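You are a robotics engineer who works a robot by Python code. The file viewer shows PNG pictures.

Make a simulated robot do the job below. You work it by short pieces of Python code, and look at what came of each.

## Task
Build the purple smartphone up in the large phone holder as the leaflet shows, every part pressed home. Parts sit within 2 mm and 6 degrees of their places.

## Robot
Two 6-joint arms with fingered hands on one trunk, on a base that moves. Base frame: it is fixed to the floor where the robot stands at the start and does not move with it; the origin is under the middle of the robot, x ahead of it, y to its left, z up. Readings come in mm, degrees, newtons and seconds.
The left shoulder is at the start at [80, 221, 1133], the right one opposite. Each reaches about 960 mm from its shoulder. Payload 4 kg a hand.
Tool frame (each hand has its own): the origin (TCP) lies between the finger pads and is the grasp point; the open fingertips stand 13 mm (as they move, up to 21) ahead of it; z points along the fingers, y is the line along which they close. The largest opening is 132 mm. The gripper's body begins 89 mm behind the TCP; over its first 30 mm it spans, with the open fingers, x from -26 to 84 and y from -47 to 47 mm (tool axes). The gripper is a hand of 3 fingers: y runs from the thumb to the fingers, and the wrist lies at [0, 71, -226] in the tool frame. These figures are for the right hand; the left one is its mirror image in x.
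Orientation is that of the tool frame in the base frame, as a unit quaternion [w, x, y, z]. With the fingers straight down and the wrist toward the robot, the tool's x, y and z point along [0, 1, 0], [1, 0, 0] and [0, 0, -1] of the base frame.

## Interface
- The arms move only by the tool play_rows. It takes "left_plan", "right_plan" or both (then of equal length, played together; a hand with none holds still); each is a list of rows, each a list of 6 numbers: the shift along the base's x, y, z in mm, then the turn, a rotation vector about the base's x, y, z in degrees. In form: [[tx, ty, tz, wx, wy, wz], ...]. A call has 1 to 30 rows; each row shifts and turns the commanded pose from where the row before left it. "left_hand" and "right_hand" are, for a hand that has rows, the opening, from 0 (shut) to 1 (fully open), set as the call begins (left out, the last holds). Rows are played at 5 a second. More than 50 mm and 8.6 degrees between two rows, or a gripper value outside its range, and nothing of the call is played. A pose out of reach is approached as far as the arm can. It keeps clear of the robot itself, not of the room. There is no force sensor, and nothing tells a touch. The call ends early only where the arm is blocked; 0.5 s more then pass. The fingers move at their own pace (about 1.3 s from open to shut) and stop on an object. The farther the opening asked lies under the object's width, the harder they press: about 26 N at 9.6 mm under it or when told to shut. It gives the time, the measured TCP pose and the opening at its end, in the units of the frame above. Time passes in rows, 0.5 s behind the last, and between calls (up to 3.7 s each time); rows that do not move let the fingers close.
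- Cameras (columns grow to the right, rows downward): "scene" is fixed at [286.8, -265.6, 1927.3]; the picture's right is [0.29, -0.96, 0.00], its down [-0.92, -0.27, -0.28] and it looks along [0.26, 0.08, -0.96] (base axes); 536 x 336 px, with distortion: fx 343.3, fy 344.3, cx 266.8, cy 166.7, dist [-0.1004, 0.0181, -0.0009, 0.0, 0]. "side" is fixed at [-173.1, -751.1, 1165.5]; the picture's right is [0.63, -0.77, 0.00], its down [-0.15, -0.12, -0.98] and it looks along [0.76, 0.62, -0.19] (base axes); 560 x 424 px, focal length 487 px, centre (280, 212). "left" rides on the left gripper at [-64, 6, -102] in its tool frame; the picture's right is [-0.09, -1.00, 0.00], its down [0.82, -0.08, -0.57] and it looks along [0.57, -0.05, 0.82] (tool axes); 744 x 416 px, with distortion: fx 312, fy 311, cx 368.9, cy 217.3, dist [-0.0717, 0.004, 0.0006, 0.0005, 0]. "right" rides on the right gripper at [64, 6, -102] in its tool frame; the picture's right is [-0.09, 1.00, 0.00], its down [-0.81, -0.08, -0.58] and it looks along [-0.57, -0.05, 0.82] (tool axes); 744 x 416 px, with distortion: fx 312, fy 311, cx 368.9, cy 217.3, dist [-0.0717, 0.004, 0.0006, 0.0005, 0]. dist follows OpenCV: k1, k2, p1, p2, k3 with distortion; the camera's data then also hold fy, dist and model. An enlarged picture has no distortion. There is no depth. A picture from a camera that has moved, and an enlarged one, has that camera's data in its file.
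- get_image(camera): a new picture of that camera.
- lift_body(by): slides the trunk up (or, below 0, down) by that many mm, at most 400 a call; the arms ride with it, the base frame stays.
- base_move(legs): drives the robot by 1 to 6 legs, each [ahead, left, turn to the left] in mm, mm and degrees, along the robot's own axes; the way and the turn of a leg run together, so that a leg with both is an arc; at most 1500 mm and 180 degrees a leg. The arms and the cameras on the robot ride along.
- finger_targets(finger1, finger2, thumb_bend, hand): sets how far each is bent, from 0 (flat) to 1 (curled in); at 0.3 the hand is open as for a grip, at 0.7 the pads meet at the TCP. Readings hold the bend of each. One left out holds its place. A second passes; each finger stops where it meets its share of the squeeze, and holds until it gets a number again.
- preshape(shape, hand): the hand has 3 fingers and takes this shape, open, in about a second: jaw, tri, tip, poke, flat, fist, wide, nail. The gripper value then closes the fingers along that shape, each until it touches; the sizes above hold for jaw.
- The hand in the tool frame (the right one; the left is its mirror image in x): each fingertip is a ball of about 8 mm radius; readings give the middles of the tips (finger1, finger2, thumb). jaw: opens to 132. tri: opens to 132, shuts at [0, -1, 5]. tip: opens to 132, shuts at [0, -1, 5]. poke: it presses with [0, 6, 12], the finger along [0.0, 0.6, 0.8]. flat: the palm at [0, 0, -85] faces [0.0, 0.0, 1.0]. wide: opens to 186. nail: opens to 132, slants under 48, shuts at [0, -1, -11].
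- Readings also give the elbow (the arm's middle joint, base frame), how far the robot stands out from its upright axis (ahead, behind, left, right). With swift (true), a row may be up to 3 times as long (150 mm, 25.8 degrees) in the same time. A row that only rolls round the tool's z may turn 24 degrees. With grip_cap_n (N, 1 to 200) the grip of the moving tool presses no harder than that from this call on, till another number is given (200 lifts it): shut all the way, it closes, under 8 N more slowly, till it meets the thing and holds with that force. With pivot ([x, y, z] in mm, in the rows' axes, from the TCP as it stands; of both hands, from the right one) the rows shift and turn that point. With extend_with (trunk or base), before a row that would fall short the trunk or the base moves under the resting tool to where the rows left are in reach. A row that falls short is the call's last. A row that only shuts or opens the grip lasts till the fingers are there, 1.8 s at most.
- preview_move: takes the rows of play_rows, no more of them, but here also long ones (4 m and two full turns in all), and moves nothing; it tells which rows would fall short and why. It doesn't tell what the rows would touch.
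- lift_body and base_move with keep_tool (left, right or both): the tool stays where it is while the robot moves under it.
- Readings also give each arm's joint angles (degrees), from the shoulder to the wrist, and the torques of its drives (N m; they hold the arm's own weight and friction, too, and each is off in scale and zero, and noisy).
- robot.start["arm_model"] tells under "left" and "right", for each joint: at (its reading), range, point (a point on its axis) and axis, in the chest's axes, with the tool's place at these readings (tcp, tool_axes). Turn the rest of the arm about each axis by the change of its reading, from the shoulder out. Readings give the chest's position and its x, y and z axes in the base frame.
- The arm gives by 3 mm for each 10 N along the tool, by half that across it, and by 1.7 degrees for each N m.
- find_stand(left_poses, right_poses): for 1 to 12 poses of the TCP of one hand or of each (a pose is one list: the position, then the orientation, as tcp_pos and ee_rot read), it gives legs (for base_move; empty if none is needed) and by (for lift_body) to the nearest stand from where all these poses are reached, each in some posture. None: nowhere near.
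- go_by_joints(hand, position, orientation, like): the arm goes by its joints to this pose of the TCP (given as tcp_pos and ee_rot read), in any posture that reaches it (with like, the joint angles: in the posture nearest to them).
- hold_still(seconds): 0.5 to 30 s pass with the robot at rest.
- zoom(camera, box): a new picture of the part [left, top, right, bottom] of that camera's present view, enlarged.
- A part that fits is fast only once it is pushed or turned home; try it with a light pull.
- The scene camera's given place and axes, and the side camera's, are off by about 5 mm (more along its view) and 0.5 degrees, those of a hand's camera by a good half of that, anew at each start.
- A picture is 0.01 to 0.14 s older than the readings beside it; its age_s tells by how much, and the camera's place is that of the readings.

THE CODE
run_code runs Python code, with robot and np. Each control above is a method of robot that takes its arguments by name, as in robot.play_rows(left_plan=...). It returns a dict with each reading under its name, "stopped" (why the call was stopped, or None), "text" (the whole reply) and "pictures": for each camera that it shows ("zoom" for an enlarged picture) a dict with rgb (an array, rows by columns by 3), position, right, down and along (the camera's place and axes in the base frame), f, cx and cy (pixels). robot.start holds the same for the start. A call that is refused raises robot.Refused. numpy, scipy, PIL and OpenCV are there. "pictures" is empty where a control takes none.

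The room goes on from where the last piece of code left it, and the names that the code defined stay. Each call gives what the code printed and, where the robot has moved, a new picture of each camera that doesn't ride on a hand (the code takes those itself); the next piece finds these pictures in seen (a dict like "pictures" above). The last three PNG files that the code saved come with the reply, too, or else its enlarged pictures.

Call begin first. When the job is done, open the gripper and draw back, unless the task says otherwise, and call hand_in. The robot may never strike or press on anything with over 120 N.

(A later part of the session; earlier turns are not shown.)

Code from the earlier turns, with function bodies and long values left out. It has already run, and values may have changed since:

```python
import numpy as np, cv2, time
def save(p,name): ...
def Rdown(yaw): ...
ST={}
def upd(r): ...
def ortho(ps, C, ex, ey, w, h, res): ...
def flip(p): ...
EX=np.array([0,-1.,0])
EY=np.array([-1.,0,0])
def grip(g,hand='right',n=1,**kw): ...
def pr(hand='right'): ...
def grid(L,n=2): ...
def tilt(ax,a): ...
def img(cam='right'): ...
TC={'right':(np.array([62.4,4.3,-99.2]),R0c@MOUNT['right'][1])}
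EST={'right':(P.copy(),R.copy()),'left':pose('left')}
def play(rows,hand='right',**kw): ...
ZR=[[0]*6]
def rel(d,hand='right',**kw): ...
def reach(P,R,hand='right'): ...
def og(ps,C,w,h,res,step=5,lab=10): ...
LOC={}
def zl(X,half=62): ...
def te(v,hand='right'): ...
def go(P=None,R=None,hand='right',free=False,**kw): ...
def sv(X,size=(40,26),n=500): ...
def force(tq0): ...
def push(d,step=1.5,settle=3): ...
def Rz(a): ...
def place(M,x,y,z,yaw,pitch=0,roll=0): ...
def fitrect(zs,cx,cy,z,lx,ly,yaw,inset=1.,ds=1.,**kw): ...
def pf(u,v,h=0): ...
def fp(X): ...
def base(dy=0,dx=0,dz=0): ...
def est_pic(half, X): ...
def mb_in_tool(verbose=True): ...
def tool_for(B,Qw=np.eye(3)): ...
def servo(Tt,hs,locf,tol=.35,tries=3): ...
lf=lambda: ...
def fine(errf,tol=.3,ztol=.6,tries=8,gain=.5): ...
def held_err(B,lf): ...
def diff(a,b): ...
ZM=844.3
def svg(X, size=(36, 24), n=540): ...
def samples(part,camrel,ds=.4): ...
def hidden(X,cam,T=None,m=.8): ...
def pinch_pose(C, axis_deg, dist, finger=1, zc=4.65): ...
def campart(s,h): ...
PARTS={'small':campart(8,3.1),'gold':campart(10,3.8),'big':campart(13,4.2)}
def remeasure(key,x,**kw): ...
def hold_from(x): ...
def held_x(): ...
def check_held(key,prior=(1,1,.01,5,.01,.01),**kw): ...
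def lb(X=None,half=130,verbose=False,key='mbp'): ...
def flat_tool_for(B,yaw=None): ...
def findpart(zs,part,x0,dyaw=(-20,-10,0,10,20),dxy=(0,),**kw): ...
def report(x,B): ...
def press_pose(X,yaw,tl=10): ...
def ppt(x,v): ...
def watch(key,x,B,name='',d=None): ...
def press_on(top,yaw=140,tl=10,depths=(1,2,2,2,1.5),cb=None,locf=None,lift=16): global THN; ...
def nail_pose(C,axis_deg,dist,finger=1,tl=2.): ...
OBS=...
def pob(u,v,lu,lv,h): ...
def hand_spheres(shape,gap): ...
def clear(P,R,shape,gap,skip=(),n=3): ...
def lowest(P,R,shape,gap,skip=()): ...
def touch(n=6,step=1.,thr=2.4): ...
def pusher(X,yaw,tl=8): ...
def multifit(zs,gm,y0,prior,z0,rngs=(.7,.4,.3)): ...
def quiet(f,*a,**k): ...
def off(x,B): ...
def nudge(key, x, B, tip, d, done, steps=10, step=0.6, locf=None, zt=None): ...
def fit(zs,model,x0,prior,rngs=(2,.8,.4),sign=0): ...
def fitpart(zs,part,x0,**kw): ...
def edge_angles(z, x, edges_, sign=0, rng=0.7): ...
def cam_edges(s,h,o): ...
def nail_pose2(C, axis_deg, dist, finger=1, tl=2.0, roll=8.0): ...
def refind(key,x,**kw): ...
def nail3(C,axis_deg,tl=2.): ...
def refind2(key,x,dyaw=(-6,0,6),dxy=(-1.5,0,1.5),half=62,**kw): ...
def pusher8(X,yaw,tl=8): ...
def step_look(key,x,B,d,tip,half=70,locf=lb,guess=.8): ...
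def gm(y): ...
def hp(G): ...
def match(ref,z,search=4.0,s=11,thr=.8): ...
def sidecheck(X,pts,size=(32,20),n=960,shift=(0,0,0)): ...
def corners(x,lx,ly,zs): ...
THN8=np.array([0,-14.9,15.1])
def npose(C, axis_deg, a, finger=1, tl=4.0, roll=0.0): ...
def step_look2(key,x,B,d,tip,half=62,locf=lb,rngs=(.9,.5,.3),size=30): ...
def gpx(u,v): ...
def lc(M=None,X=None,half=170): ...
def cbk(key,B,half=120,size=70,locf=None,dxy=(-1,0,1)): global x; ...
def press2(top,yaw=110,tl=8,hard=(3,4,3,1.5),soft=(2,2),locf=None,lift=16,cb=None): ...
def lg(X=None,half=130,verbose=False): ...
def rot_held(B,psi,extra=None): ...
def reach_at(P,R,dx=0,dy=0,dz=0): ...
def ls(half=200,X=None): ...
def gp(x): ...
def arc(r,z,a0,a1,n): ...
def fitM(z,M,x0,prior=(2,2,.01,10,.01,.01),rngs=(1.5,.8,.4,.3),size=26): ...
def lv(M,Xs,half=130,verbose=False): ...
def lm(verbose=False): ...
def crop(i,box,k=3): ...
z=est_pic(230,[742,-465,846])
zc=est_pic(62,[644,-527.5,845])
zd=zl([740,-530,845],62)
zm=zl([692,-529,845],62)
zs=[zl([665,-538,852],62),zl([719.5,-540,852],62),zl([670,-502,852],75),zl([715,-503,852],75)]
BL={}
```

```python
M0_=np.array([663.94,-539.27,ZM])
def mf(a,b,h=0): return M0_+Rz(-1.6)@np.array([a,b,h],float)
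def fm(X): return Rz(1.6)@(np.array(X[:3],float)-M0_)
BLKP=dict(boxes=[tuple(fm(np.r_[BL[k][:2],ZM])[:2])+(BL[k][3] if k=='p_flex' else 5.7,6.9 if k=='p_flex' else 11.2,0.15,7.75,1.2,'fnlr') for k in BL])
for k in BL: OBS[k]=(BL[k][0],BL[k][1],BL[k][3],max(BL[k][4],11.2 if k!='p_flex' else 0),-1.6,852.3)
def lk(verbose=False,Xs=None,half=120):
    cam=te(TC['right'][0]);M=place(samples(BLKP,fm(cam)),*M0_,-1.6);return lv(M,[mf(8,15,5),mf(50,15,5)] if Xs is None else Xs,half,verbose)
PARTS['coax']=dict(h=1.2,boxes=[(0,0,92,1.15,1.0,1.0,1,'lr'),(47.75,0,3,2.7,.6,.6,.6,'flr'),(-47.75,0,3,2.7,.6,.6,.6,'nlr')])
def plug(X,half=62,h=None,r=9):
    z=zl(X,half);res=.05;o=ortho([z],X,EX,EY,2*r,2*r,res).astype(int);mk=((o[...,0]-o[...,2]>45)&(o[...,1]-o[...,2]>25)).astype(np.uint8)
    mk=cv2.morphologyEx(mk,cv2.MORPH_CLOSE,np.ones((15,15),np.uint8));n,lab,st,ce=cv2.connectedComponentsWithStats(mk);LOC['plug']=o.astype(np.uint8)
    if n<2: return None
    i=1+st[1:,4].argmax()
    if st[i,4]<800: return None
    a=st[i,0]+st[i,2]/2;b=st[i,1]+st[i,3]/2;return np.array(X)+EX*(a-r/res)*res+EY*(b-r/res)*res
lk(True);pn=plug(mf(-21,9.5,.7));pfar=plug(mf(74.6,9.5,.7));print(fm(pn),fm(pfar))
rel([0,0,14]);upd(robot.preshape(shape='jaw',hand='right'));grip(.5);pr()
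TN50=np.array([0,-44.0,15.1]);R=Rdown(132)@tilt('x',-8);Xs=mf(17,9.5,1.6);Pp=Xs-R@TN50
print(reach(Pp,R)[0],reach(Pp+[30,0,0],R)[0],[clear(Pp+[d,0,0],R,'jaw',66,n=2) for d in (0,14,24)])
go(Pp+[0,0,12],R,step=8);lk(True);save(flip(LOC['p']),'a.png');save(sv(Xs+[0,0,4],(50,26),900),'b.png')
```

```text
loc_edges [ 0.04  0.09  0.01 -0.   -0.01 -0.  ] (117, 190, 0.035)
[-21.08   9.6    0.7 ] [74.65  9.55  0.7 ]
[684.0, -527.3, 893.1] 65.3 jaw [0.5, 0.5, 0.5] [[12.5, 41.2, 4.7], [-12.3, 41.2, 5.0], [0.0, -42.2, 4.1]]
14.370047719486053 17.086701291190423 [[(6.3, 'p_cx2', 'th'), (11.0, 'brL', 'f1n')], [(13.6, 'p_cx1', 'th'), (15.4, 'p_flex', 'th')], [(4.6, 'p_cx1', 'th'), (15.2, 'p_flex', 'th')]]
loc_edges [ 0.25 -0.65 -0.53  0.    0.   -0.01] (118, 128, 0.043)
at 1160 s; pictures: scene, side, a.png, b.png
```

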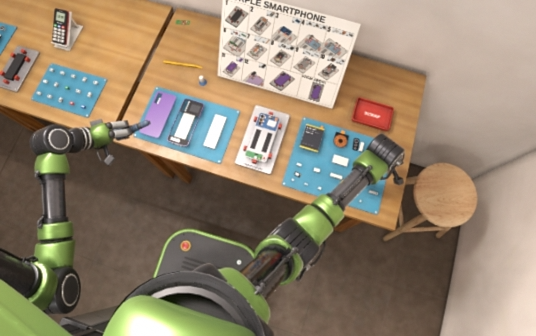

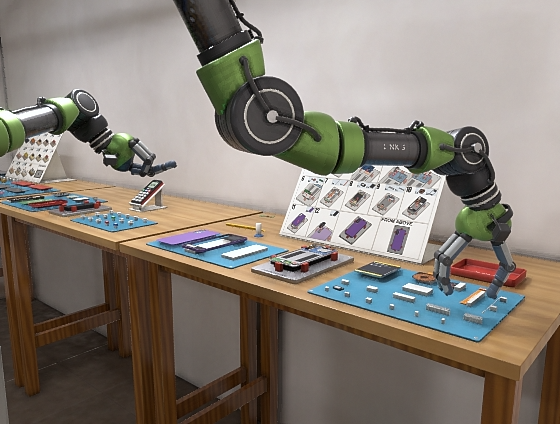

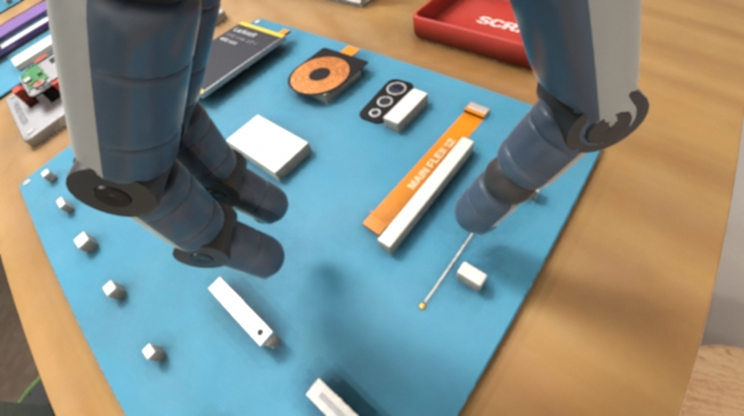

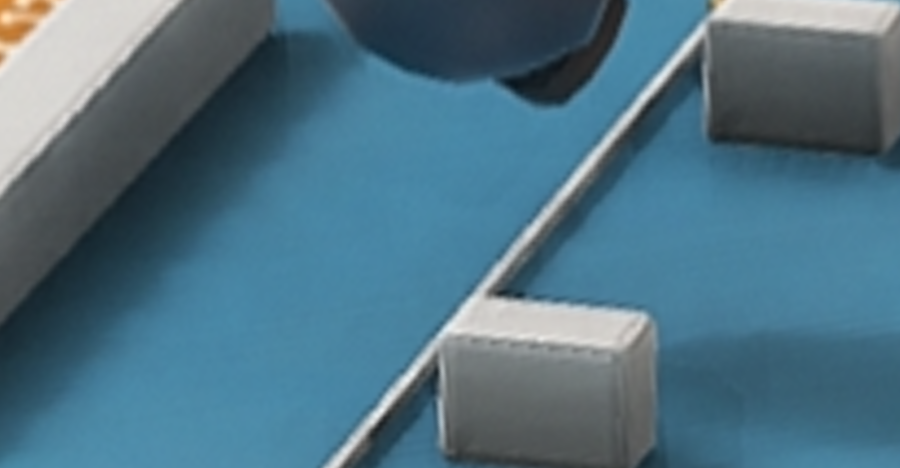

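```python
TB=np.array([0,-42.,4.1]);Cb=mf(12.5,9.9,10.3);Pp=Cb-R@TB
go(Pp+[0,0,3],R,step=3);lk();go(Pp+[0,0,1.2],R,step=1);lk();print(fm(te(TB)));touch(n=4,step=.7,thr=1.6);lk();print(fm(te(TB)));B=[sv(Cb-[0,0,7],(36,20),600)]
ea=Rz(-1.6)@[1,0,0];eb=Rz(-1.6)@[0,1,0]
push(list(ea*6),step=1);lk();print(fm(te(TB)));pn=plug(mf(-18,9.5,.7));print(fm(pn));B.append(sv(Cb-[0,0,7],(36,20),600))
save(grid(B),'a.png')
```

```text
[12.7  10.49 11.61]
[(865.1, 865.5, 0.8), (864.4, 865.1, 2.1)]
[13.22 10.01 11.13]
[18.72 10.55 10.3 ]
[-14.04   8.16   0.7 ]
at 1167 s; pictures: scene, side, a.png
```

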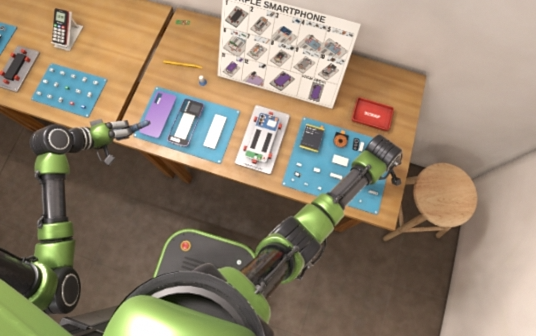

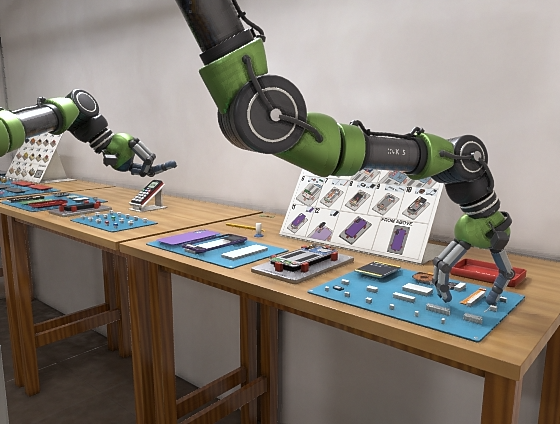

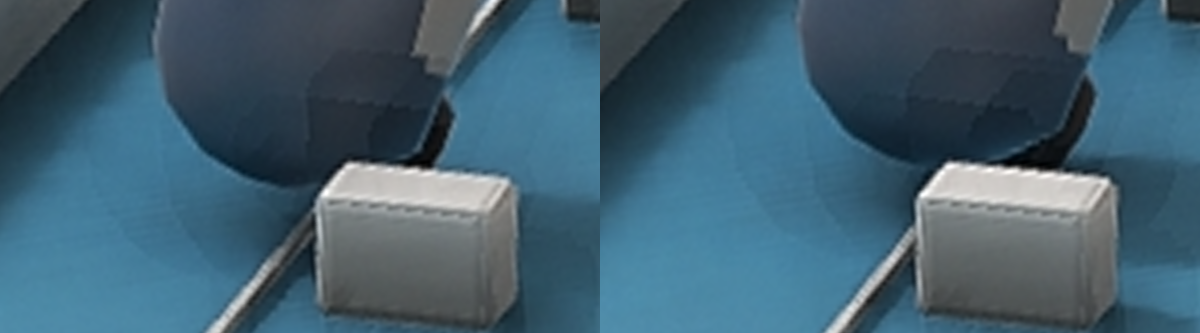

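```python
for k in range(5):
    a=fm(pn)[0]
    if a>5.3: break
    s=min(6,5.9-a);push(list(ea*s+eb*.2),step=1);lk();q=plug(pn+ea*s)
    if q is None: print('lost');break
    pn=q;print(fm(te(TB)),fm(pn))
save(flip(zl(mf(15,8,2),110)),'a.png');save(sv(mf(20,8,3),(60,30),900),'b.png')
```

```text
[25.54 10.33 10.56] [-8.    8.66  0.7 ]
[31.3  10.91 10.52] [-2.47  9.35  0.7 ]
[37.96 10.59 10.52] [4.17 8.87 0.7 ]
[39.96 11.54 10.48] [ 5.89 10.17  0.7 ]
at 1175 s; pictures: scene, side, a.png, b.png
```

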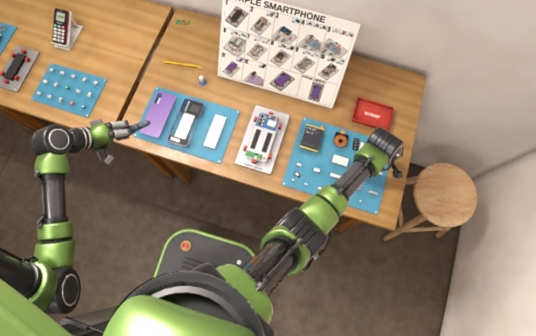

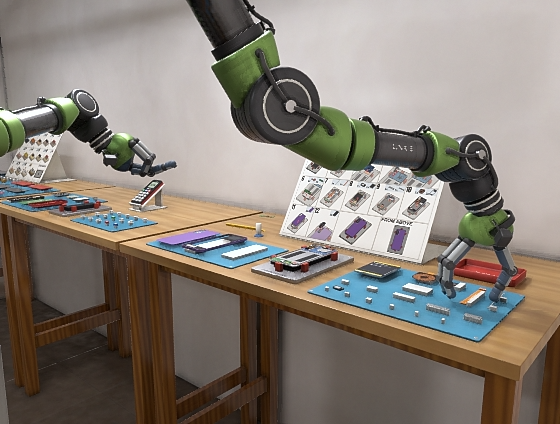

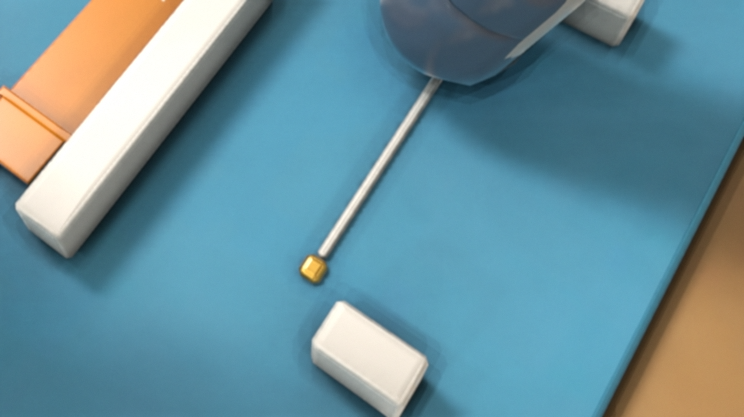

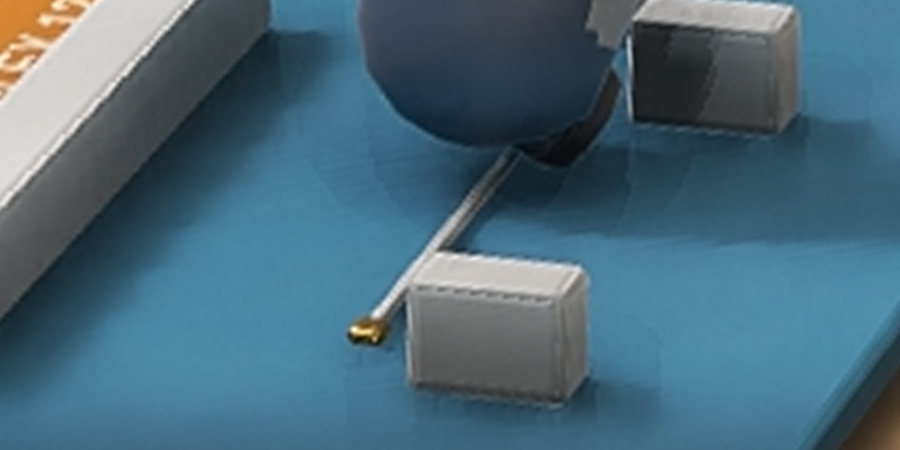

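```python
push([0,0,3],step=1);push([0,0,11],step=3);grip(.15)
FM=np.array([0,17.4,14.95]);R=Rdown(88.4+3.9)@tilt('x',3);Xs=mf(26,15,.35);Pp=Xs-R@FM
print(clear(Pp,R,'jaw',20,n=3),clear(Pp-eb*9.5,R,'jaw',20,n=3))
go(Pp+[0,0,14],R,step=8);lk(True);pn=plug(pn);pfar=plug(mf(101.5,10,.7));print(fm(pn),fm(pfar))
go(Pp+[0,0,3],R,step=3);lk();push(list(Xs+[0,0,.2]-te(FM)),step=1);lk();print(fm(te(FM)))
for k in range(8):
    b=fm(pn)[1]
    if b<3.7: break
    s=2.5 if k==0 else min(2,b-3.2);push(list(-eb*s+[0,0,(.4-fm(te(FM))[2])*.5]),step=.7);lk();q=plug(pn)
    if q is None: print('lost');break
    pn=q;print(fm(te(FM)),fm(pn))
save(flip(LOC['p']),'a.png');save(sv(mf(20,8,3),(60,30),900),'b.png')
```

```text
[(4.3, 'p_flex', 'f2'), (7.1, 'p_cx2', 'f1'), (10.1, 'p_cx1', 'f2')] [(3.3, 'p_cx2', 'f1'), (5.9, 'p_cx1', 'f2'), (10.2, 'p_flex', 'f2')]
loc_edges [-0.16 -0.28 -0.35  0.    0.   -0.  ] (92, 146, 0.042)
[6.02 9.94 0.7 ] [101.72  11.03   0.7 ]
[26.67 15.07  0.78]
[26.71 13.54  0.33] [6.   9.84 0.7 ]
[26.42 10.9   0.44] [5.95 9.84 0.7 ]
[26.95  8.6   0.68] [6.   9.87 0.7 ]
[27.2   6.74  0.27] [5.95 9.84 0.7 ]
[26.8   4.68  0.86] [6.02 9.87 0.7 ]
[26.55  2.43  0.44] [6.02 9.87 0.7 ]
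[27.1   0.23  0.22] [6.07 9.9  0.7 ]
[26.31 -1.61  0.38] [6.02 9.89 0.7 ]
at 1195 s; pictures: scene, side, a.png, b.png
```

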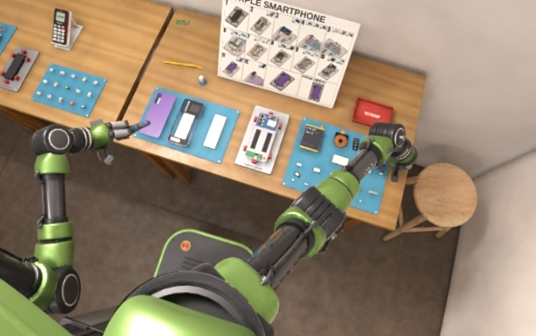

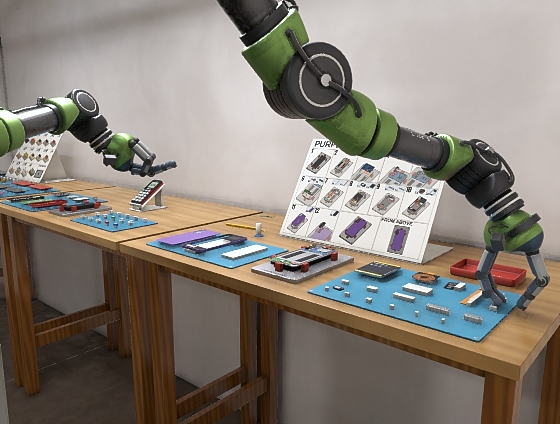

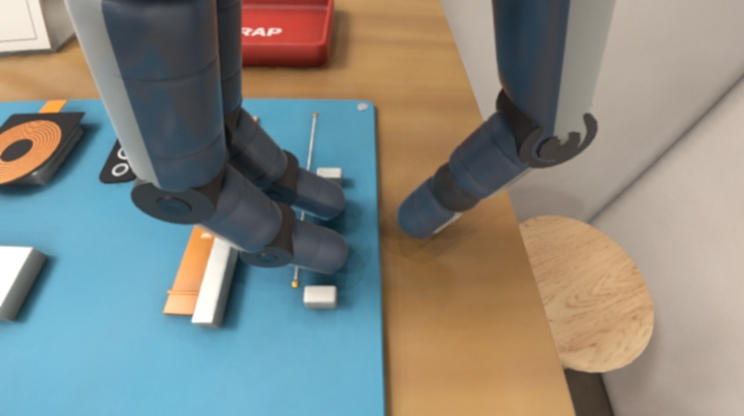

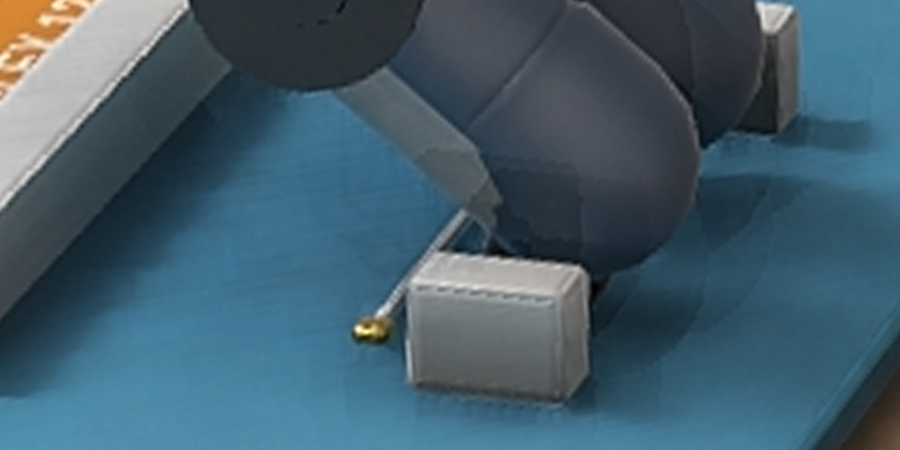

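```python
push([0,0,7],step=2);go(Pp+[0,0,7],R,step=4);lk();go(Pp+[0,0,1],R,step=2);lk();print(fm(te(FM)))
tq=np.array(ST['right_joint torques'])
for k in range(5):
    push([0,0,-.8]);f=force(tq);keep=EST['right'];lk();print(round(f,1),fm(keep[0]+keep[1]@FM)[2].round(1),fm(te(FM)));EST['right']=keep
    if f>2.4: break
save(sv(mf(16,14,3),(30,16),900),'b.png')
```

```text
[26.04 14.84  0.84]
1.1 0.0 [26.05 14.81  0.86]
1.0 -0.8 [26.74 15.08 -0.47]
0.5 -1.6 [26.52 15.12 -1.32]
2.9 -2.4 [26.62 15.06 -0.93]
at 1203 s; pictures: scene, side, b.png
```

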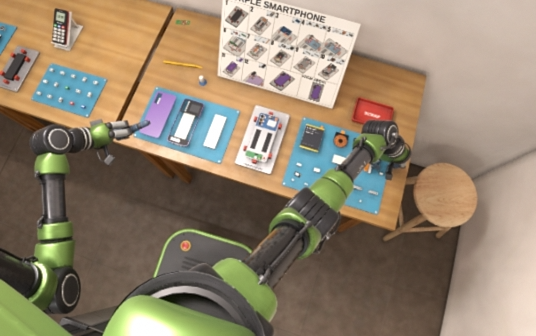

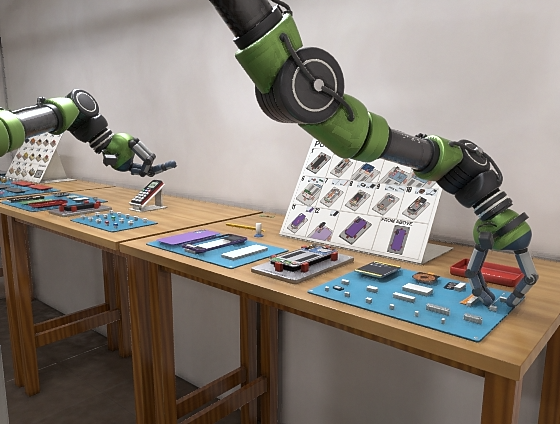

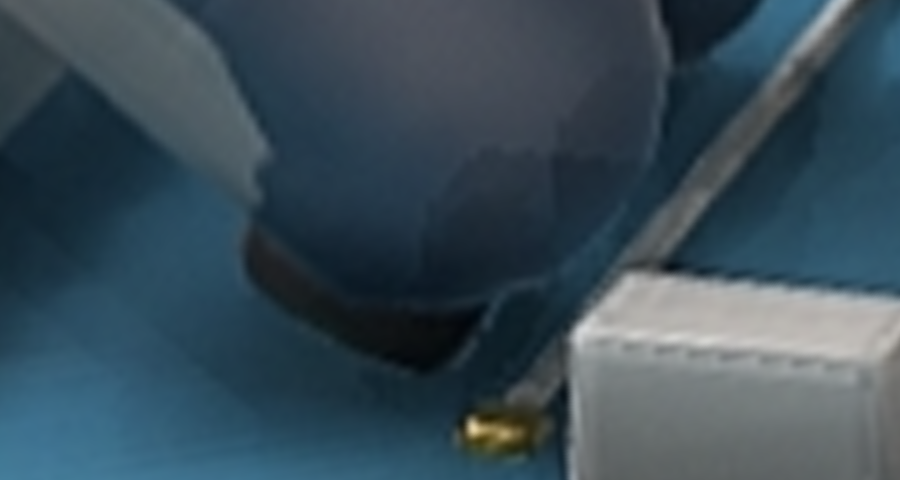

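```python
FM=np.array([0,17.4,13.85]);push([0,0,1.3],step=.7);lk();print(fm(te(FM)))
for k in range(8):
    b=fm(pn)[1]
    if b<3.8 or fm(te(FM))[1]<4.2: break
    s=2.5 if k==0 else min(2,b-3.2);push(list(-eb*s+[0,0,(.25-fm(te(FM))[2])*.5]),step=.7);lk();q=plug(pn)
    if q is None: print('lost');break
    pn=q;print(fm(te(FM)),fm(pn))
save(flip(LOC['p']),'a.png');save(sv(mf(20,8,3),(60,30),900),'b.png')
```

```text
[26.34 15.25  0.76]
[26.52 12.96  0.25] [5.95 9.84 0.7 ]
[26.54 10.46  0.22] [6.02 7.39 0.7 ]
[26.72  8.47 -0.17] [6.21 4.85 0.7 ]
[26.06  6.77  0.37] [6.47 3.56 0.7 ]
at 1209 s; pictures: scene, side, a.png, b.png
```

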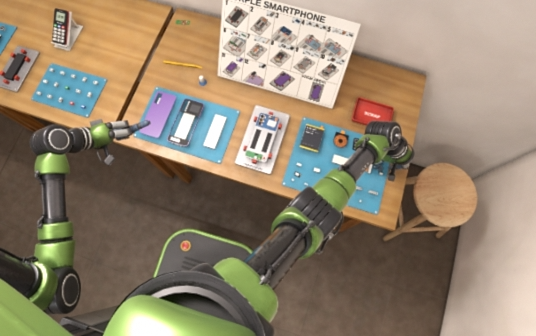

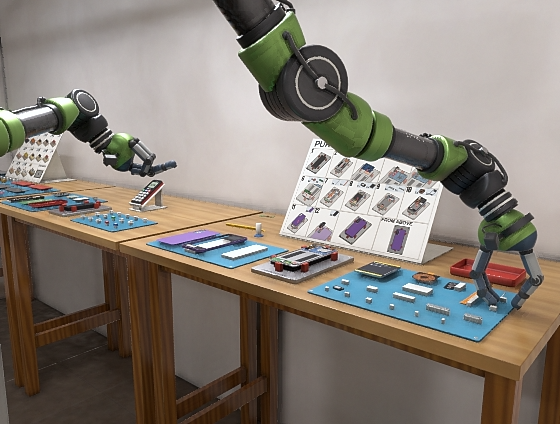

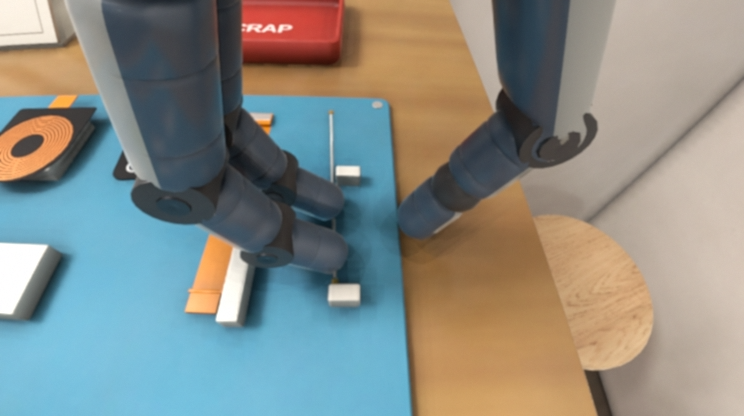

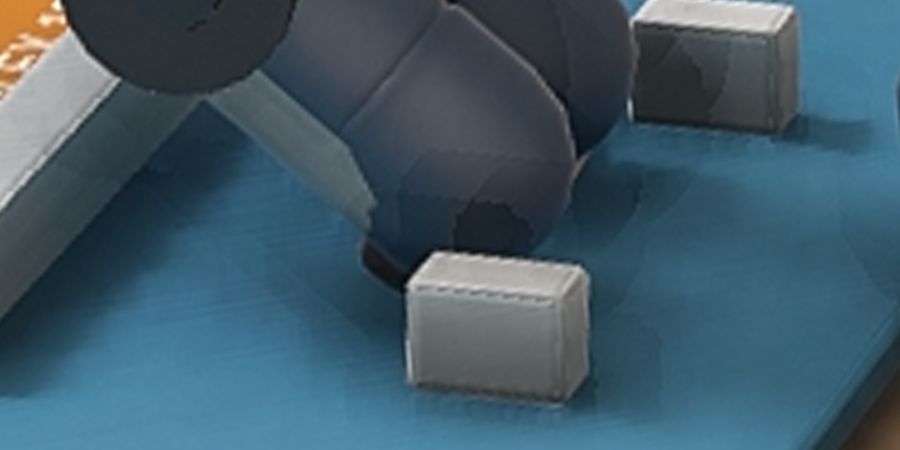

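```python
push(list(eb*1.5+[0,0,2]));push([0,0,9],step=3);rel([0,0,14]);upd(robot.preshape(shape='nail',hand='right'));grip(.15)
NS=np.array([12+4.5,18.4-1,-3.2]);R=Rdown(92)@tilt('x',6);Xs=mf(107,9.7,0);Pp=Xs-R@NS;print(reach(Pp,R)[0],reach(Pp+[0,0,20],R)[0])
go(Pp+[0,0,14],R,step=10);save(flip(img()),'a.png')
def lk2(verbose=False): return lk(verbose,[mf(56,22,5)],110)
lk2(True);pfar=plug(mf(102,9.7,.7));print(fm(pfar));save(flip(LOC['z'][0]),'b.png')
```

```text
-45.4278138889705 -36.18190469524669
Traceback (most recent call last):
  File "code224", line 3, in <module>
    go(Pp+[0,0,14],R,step=10);save(flip(img()),'a.png')
    ~~^^^^^^^^^^^^^^^^^^^^^^^
  File "code57", line 4, in go
    r=_go(P,R,hand,**kw)
  File "code39", line 13, in go
    if m<.7: raise Exception('out of reach %s %s %s'%(t,m,q.round(0)))
             ^^^^^^^^^^^^^^^^^^^^^^^^^^^^^^^^^^^^^^^^^^^^^^^^^^^^^^^^^
Exception: out of reach 0.66 -15.52396393239793 [ 23.  49.   0.  12. -55. -50. -83.]
at 1217 s; pictures: scene, side
```

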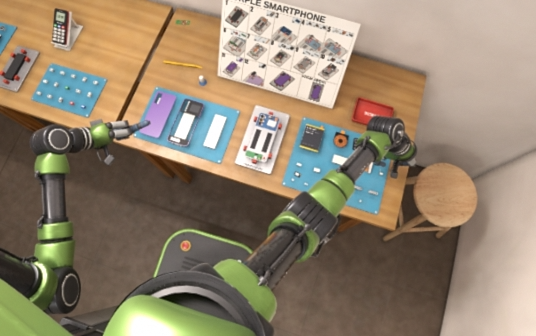

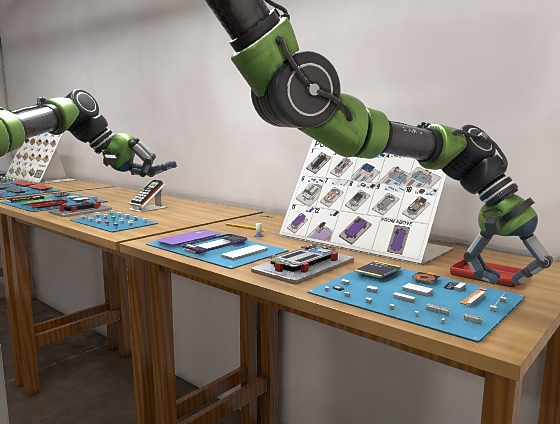

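```python
Rth=Rdown(182)@tilt('x',-6);Pth=mf(107,9.7,0)-Rth@THN8
Pfx,Rfx=npose([761,-494,846],88,13,1,4,3)
Pg,Rg=np.array([744,-543,861.]),Rdown(86)
tests={'side':(Pp,R),'thumb':(Pth,Rth),'flex':(Pfx,Rfx),'grip':(Pg,Rg),'cx_pl':(pf(13,29,16),Rdown(88.4)),'fx_pl':npose(pf(34,0,2),88.4,3,1,4,5)}
for dy in (-100,-150,-200,-300,-400):
  for dz in (0,-40,-80):
    print(dy,dz,{k:round(reach_at(P_,R_,dy=dy,dz=dz)[0]) for k,(P_,R_) in tests.items()})
```

```text
-100 0 {'side': -26, 'thumb': -64, 'flex': -14, 'grip': 9, 'cx_pl': 17, 'fx_pl': 9}
-100 -40 {'side': -9, 'thumb': -84, 'flex': 6, 'grip': 27, 'cx_pl': 9, 'fx_pl': 14}
-100 -80 {'side': 13, 'thumb': -89, 'flex': 25, 'grip': 33, 'cx_pl': 3, 'fx_pl': 8}
-150 0 {'side': -20, 'thumb': -66, 'flex': -11, 'grip': 17, 'cx_pl': -3, 'fx_pl': -10}
-150 -40 {'side': -3, 'thumb': -72, 'flex': 11, 'grip': 31, 'cx_pl': 11, 'fx_pl': 11}
-150 -80 {'side': 19, 'thumb': -76, 'flex': 25, 'grip': 29, 'cx_pl': 4, 'fx_pl': 8}
-200 0 {'side': -17, 'thumb': -53, 'flex': -10, 'grip': 21, 'cx_pl': -16, 'fx_pl': -26}
-200 -40 {'side': -6, 'thumb': -58, 'flex': 13, 'grip': 31, 'cx_pl': -2, 'fx_pl': -11}
-200 -80 {'side': 22, 'thumb': -62, 'flex': 22, 'grip': 25, 'cx_pl': 8, 'fx_pl': 6}
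-300 0 {'side': -18, 'thumb': -25, 'flex': -15, 'grip': 22, 'cx_pl': -55, 'fx_pl': -62}
-300 -40 {'side': -2, 'thumb': -28, 'flex': 0, 'grip': 25, 'cx_pl': -41, 'fx_pl': -48}
-300 -80 {'side': 21, 'thumb': -31, 'flex': 17, 'grip': 19, 'cx_pl': -29, 'fx_pl': -35}
-400 0 {'side': -29, 'thumb': 2, 'flex': -30, 'grip': 10, 'cx_pl': -99, 'fx_pl': -105}
-400 -40 {'side': -12, 'thumb': 1, 'flex': -14, 'grip': 21, 'cx_pl': -85, 'fx_pl': -91}
-400 -80 {'side': 5, 'thumb': 0, 'flex': -6, 'grip': 14, 'cx_pl': -74, 'fx_pl': -78}
at 1217 s; pictures: none, as the robot has not moved
```

```python
go([700,-450,965],Rdown(92),step=25);base(dy=-120,dz=-70);pr();print(ST['left_tcp_pos'])
print(reach(Pp,R)[0],reach(Pp+[0,0,20],R)[0])
go(Pp+[0,0,18],R,step=12);save(flip(img()),'a.png')
def lk2(verbose=False): return lk(verbose,[mf(56,22,5)],110)
lk2(True);pfar=plug(mf(102,9.7,.7));print(fm(pfar));save(flip(LOC['z'][0]),'b.png')
```

```text
None [111.7, -119.3, -0.3]
chest [ 115.1 -119.6 1436.3]
[700.1, -570.4, 895.0] 19.2 nail [0.7, 0.7, 0.49] [[11.9, 18.0, -11.1], [-12.7, 17.8, -10.9], [-0.2, -19.0, -12.2]]
[548.7, 43.7, 985.0]
12.684071990666109 21.057923870401858
loc_edges [ 0.01 -0.4  -1.01 -0.   -0.   -0.  ] (6, 190, 0.009)
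[101.55  10.66   0.7 ]
at 1226 s; pictures: scene, side, a.png, b.png
```

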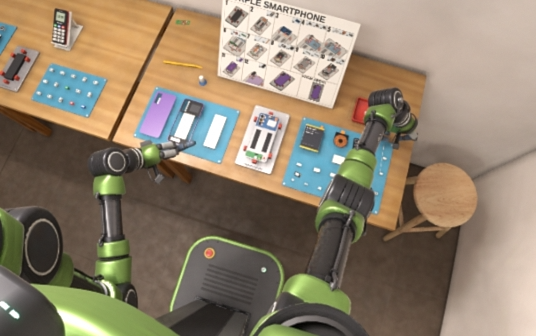

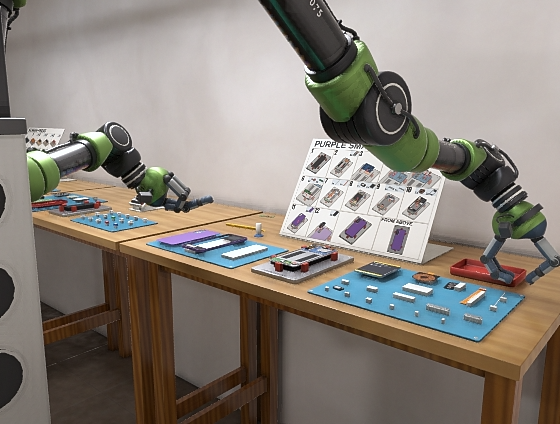

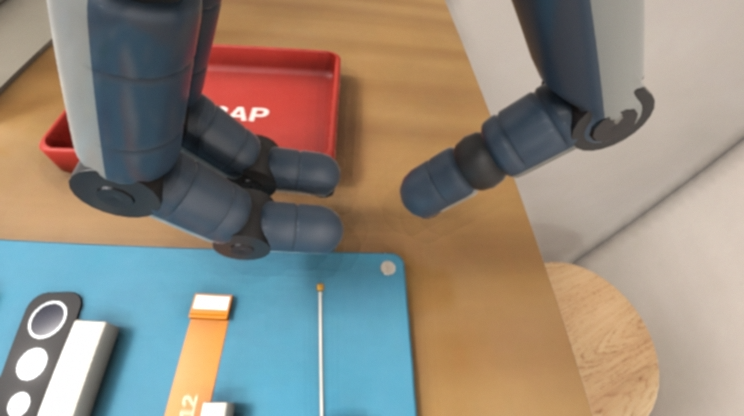

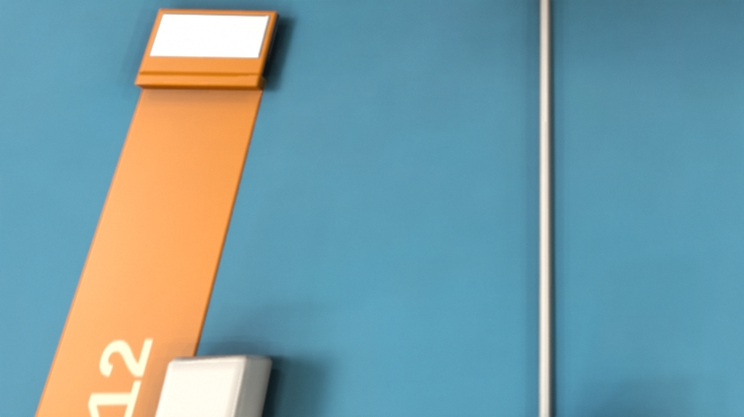

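```python
def meas_plug(X): 
    est_pic(62,X);return plug(X)
Xs=pfar+ea*5.;Xs[2]=ZM;Pp=Xs-R@NS
go(Pp+[0,0,5],R,step=4);pfar=meas_plug(pfar);print(fm(pfar));Xs=pfar+ea*5.;Xs[2]=ZM;Pp=Xs-R@NS
go(Pp+[0,0,2],R,step=1.5);touch(n=6,step=.8,thr=2.2);print(fm(te(NS)))
save(flip(est_pic(62,pfar)),'a.png');save(sv(pfar+[0,0,3],(36,20),900),'b.png');pr()
```

```text
[101.36  10.31   0.7 ]
[(844.1, 844.5, -0.2), (843.3, 844.5, -0.3), (842.5, 843.2, 0.4), (841.7, 841.8, 0.3), (840.9, 841.7, 2.8)]
[106.36  10.31  -2.  ]
[788.1, -548.3, 841.7] 19.7 nail [0.7, 0.7, 0.49] [[11.9, 18.0, -11.1], [-12.7, 17.8, -10.9], [-0.2, -19.0, -12.2]]
at 1233 s; pictures: scene, side, a.png, b.png
```

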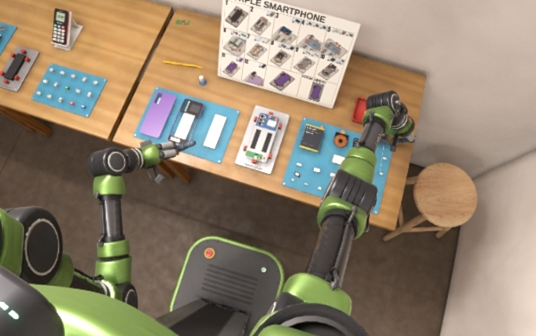

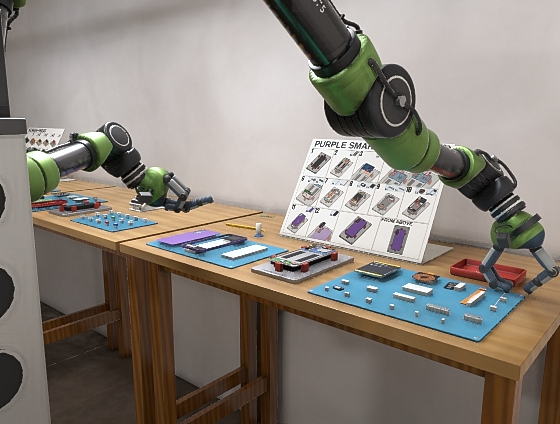

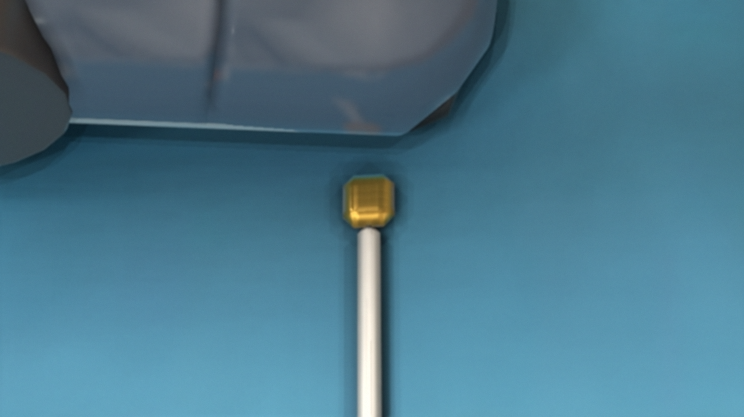

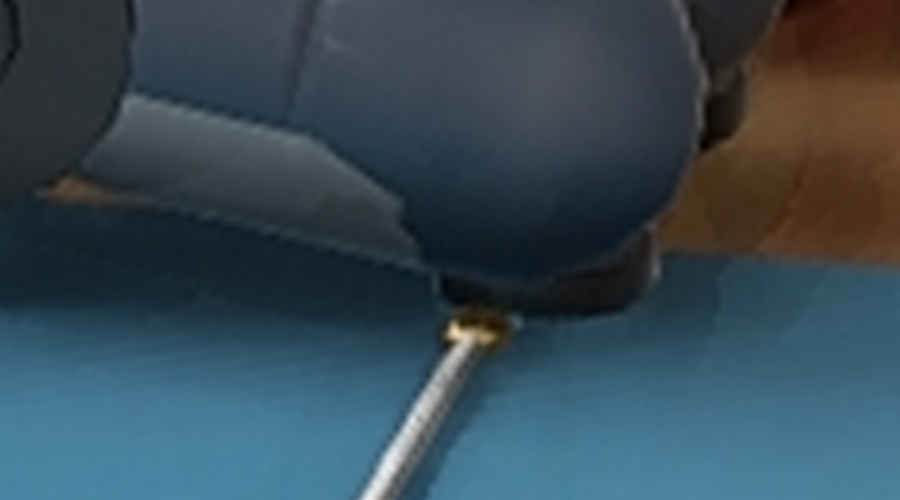

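```python
push(list(eb*.6+[0,0,1.2]),step=.6);dcab=Rz(2.4)@[1,0,0];A=[]
for s in (3,2,2,1.5):
    push(list(-dcab*s),step=.7);q=meas_plug(pfar-dcab*1);print(fm(te(NS)),None if q is None else fm(q),ST['right_tcp_pos'],ST['right_fingertips'][0]);A.append(sv(pfar+[-4,0,3],(30,16),450))
    if q is not None: pfar=q
save(grid(A,2),'a.png');save(flip(zl(pfar,62)),'b.png')
```

```text
[103.38  10.71  -0.7 ] [101.38  10.62   0.7 ] [783.9, -547.8, 842.6] [11.9, 18.0, -11.1]
[101.43  10.62  -0.75] [99.59 10.12  0.7 ] [782.9, -549.0, 842.7] [11.9, 18.0, -11.1]
[99.48 10.53 -0.8 ] [97.51 10.25  0.7 ] [782.8, -549.3, 843.1] [12.0, 18.0, -10.5]
[97.88 10.32 -0.86] [96.02  9.97  0.7 ] [782.8, -548.6, 843.1] [12.0, 18.0, -10.5]
at 1240 s; pictures: scene, side, a.png, b.png
```

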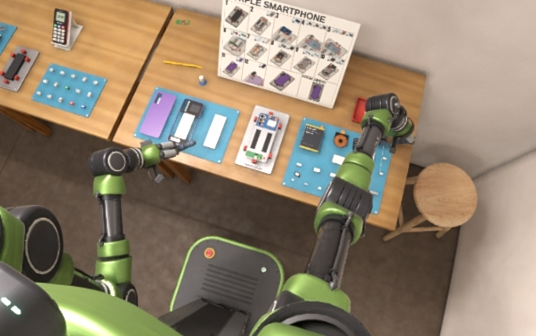

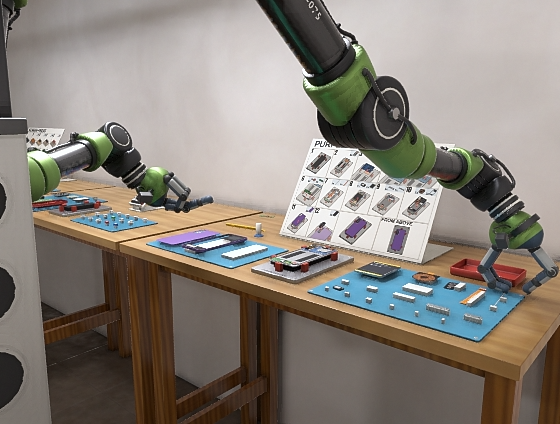

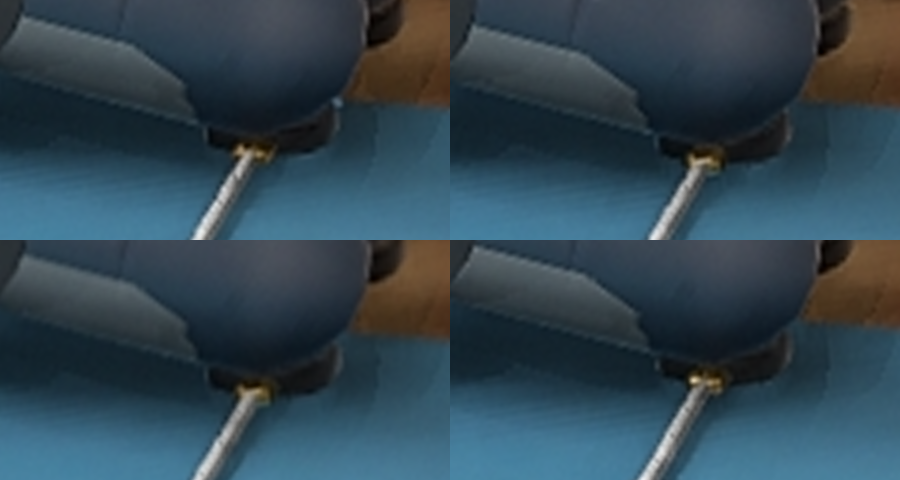

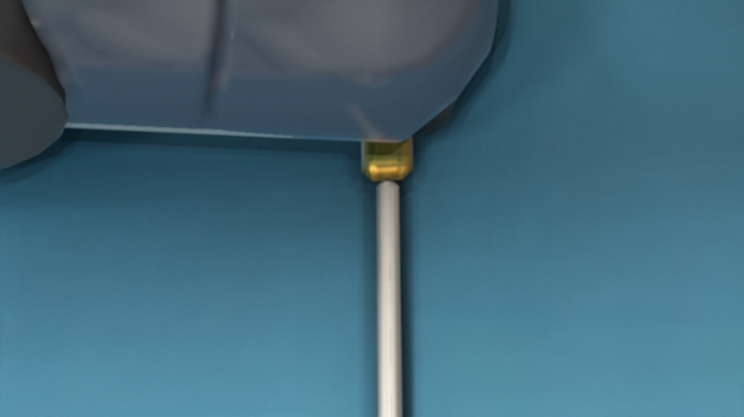

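```python
def arc_up(h0,h1,L=98.5,st=.8):
    hs=np.linspace(h0,h1,int(np.ceil(abs(h1-h0)/st))+1);xs_=np.sqrt(L*L-hs**2)
    play([list(dcab*(xs_[i+1]-xs_[i])+[0,0,hs[i+1]-hs[i]])+[0,0,0] for i in range(len(hs)-1)]+ZR*3)
arc_up(0,5);A=[sv(mf(98,10,5),(40,22),600)];pr();save(A[0],'a.png');save(flip(est_pic(62,te(NS))),'b.png')
```

```text
[783.8, -546.7, 849.2] 19.8 nail [0.7, 0.7, 0.49] [[11.8, 18.8, -10.7], [-12.7, 17.8, -10.9], [-0.2, -19.0, -12.2]]
at 1242 s; pictures: scene, side, a.png, b.png
```

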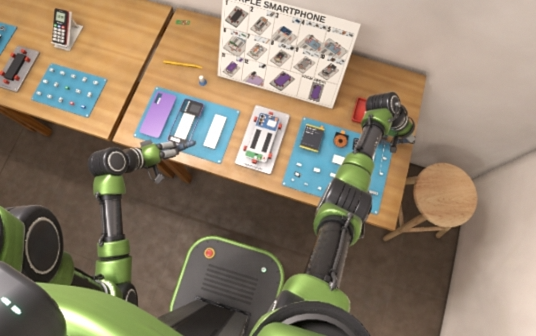

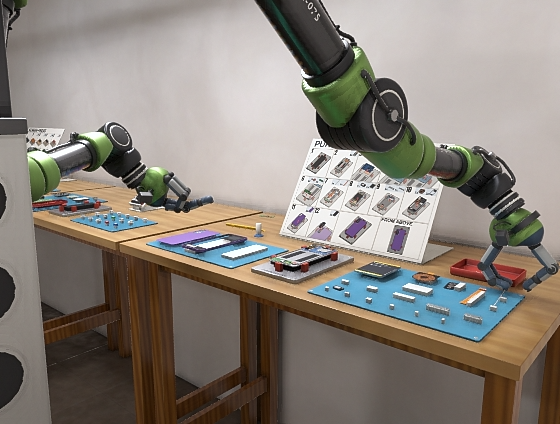

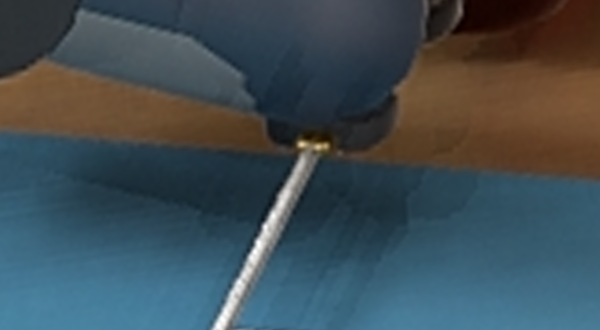

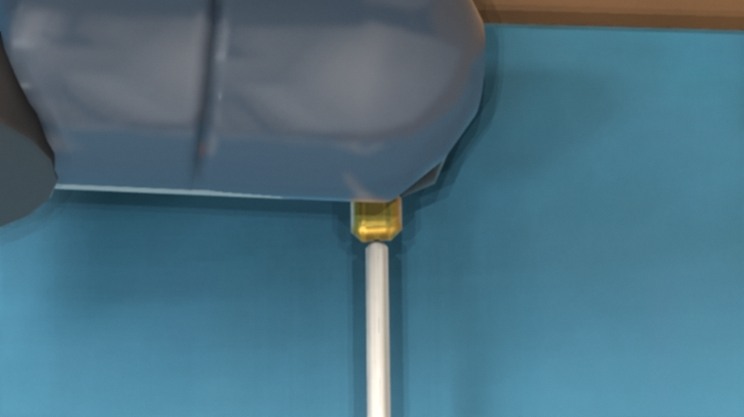

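```python
arc_up(5,17.2);A=[sv(mf(70,6,10),(70,40),600)];pr()
ang=np.radians(np.linspace(4.2,-2.0,14)-1.6);L=97.;pts=np.c_[L*np.cos(ang),L*np.sin(ang),0*ang]
play([list(d)+[0,0,0] for d in np.diff(pts,axis=0)]+ZR*3);pr();A.append(sv(mf(70,0,10),(70,40),600))
save(grid(A),'a.png');save(flip(img()),'b.png')
```

```text
[779.9, -547.8, 862.3] 19.9 nail [0.7, 0.7, 0.49] [[11.8, 18.8, -10.7], [-12.7, 17.8, -10.9], [-0.2, -19.0, -12.2]]
[780.9, -557.3, 862.2] 19.4 nail [0.7, 0.7, 0.49] [[11.8, 18.8, -10.7], [-12.7, 17.8, -10.9], [-0.2, -19.0, -12.2]]
at 1250 s; pictures: scene, side, a.png, b.png
```

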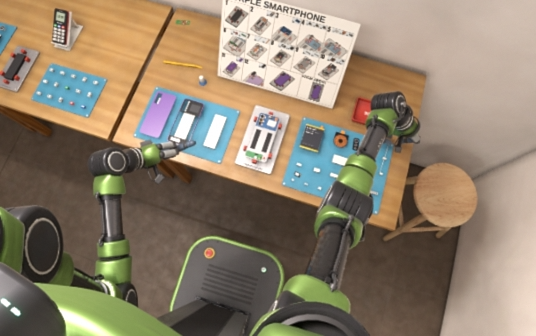

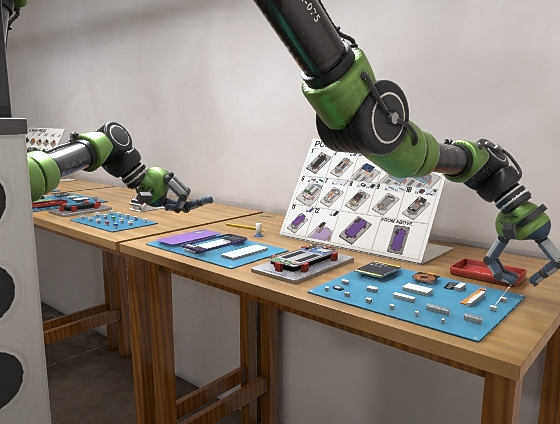

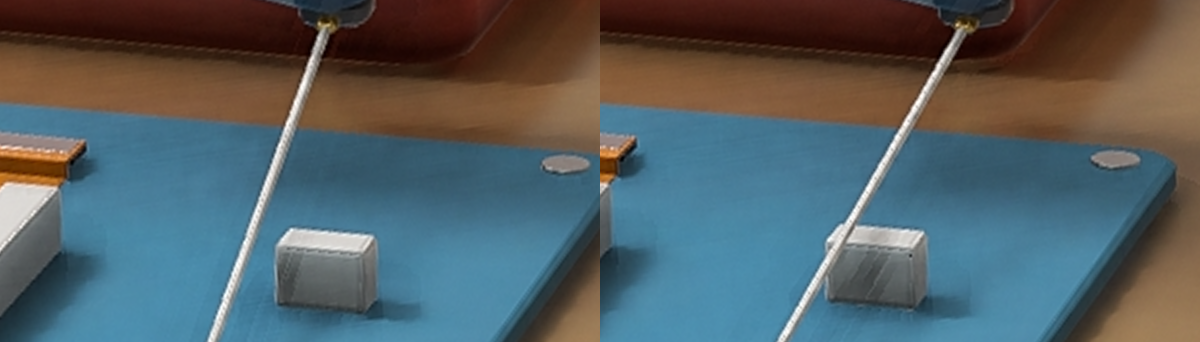

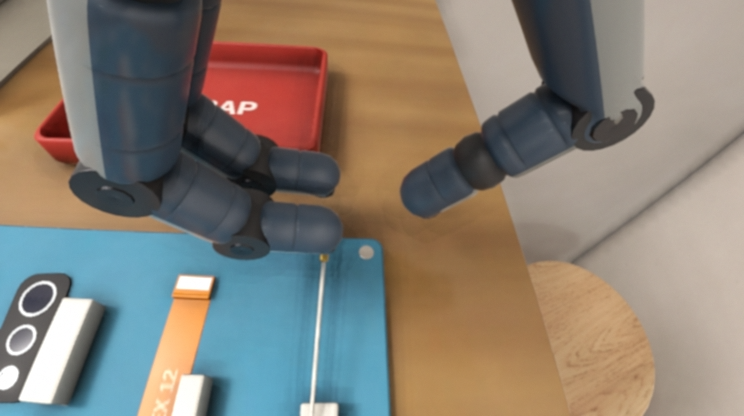

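```python
push(list(-eb*3.5),step=.7);dcab=Rz(-5.6)@[1,0,0];A=[]
arc_up(19.3,17.0,st=.5);pr();A.append(sv(mf(60,0,10),(44,26),600))
arc_up(17.0,15.8,st=.4);pr();A.append(sv(mf(60,0,10),(44,26),600))
push(list(dcab*8),step=.5);A.append(sv(mf(60,0,10),(44,26),600));pr()
A.append(sv(mf(50,0,10),(100,59),600))
save(grid(A,2),'a.png')
```

```text
[782.5, -562.4, 859.8] 19.4 nail [0.7, 0.7, 0.49] [[12.3, 18.1, -9.6], [-12.7, 17.8, -10.9], [-0.2, -19.0, -12.2]]
[781.2, -563.5, 859.8] 19.3 nail [0.7, 0.7, 0.49] [[12.3, 18.1, -11.0], [-12.7, 17.8, -10.9], [-0.2, -19.0, -12.2]]
[786.4, -563.8, 856.8] 19.3 nail [0.7, 0.7, 0.49] [[11.2, 17.1, -9.6], [-12.7, 17.8, -10.9], [-0.2, -19.0, -12.2]]
at 1259 s; pictures: scene, side, a.png
```

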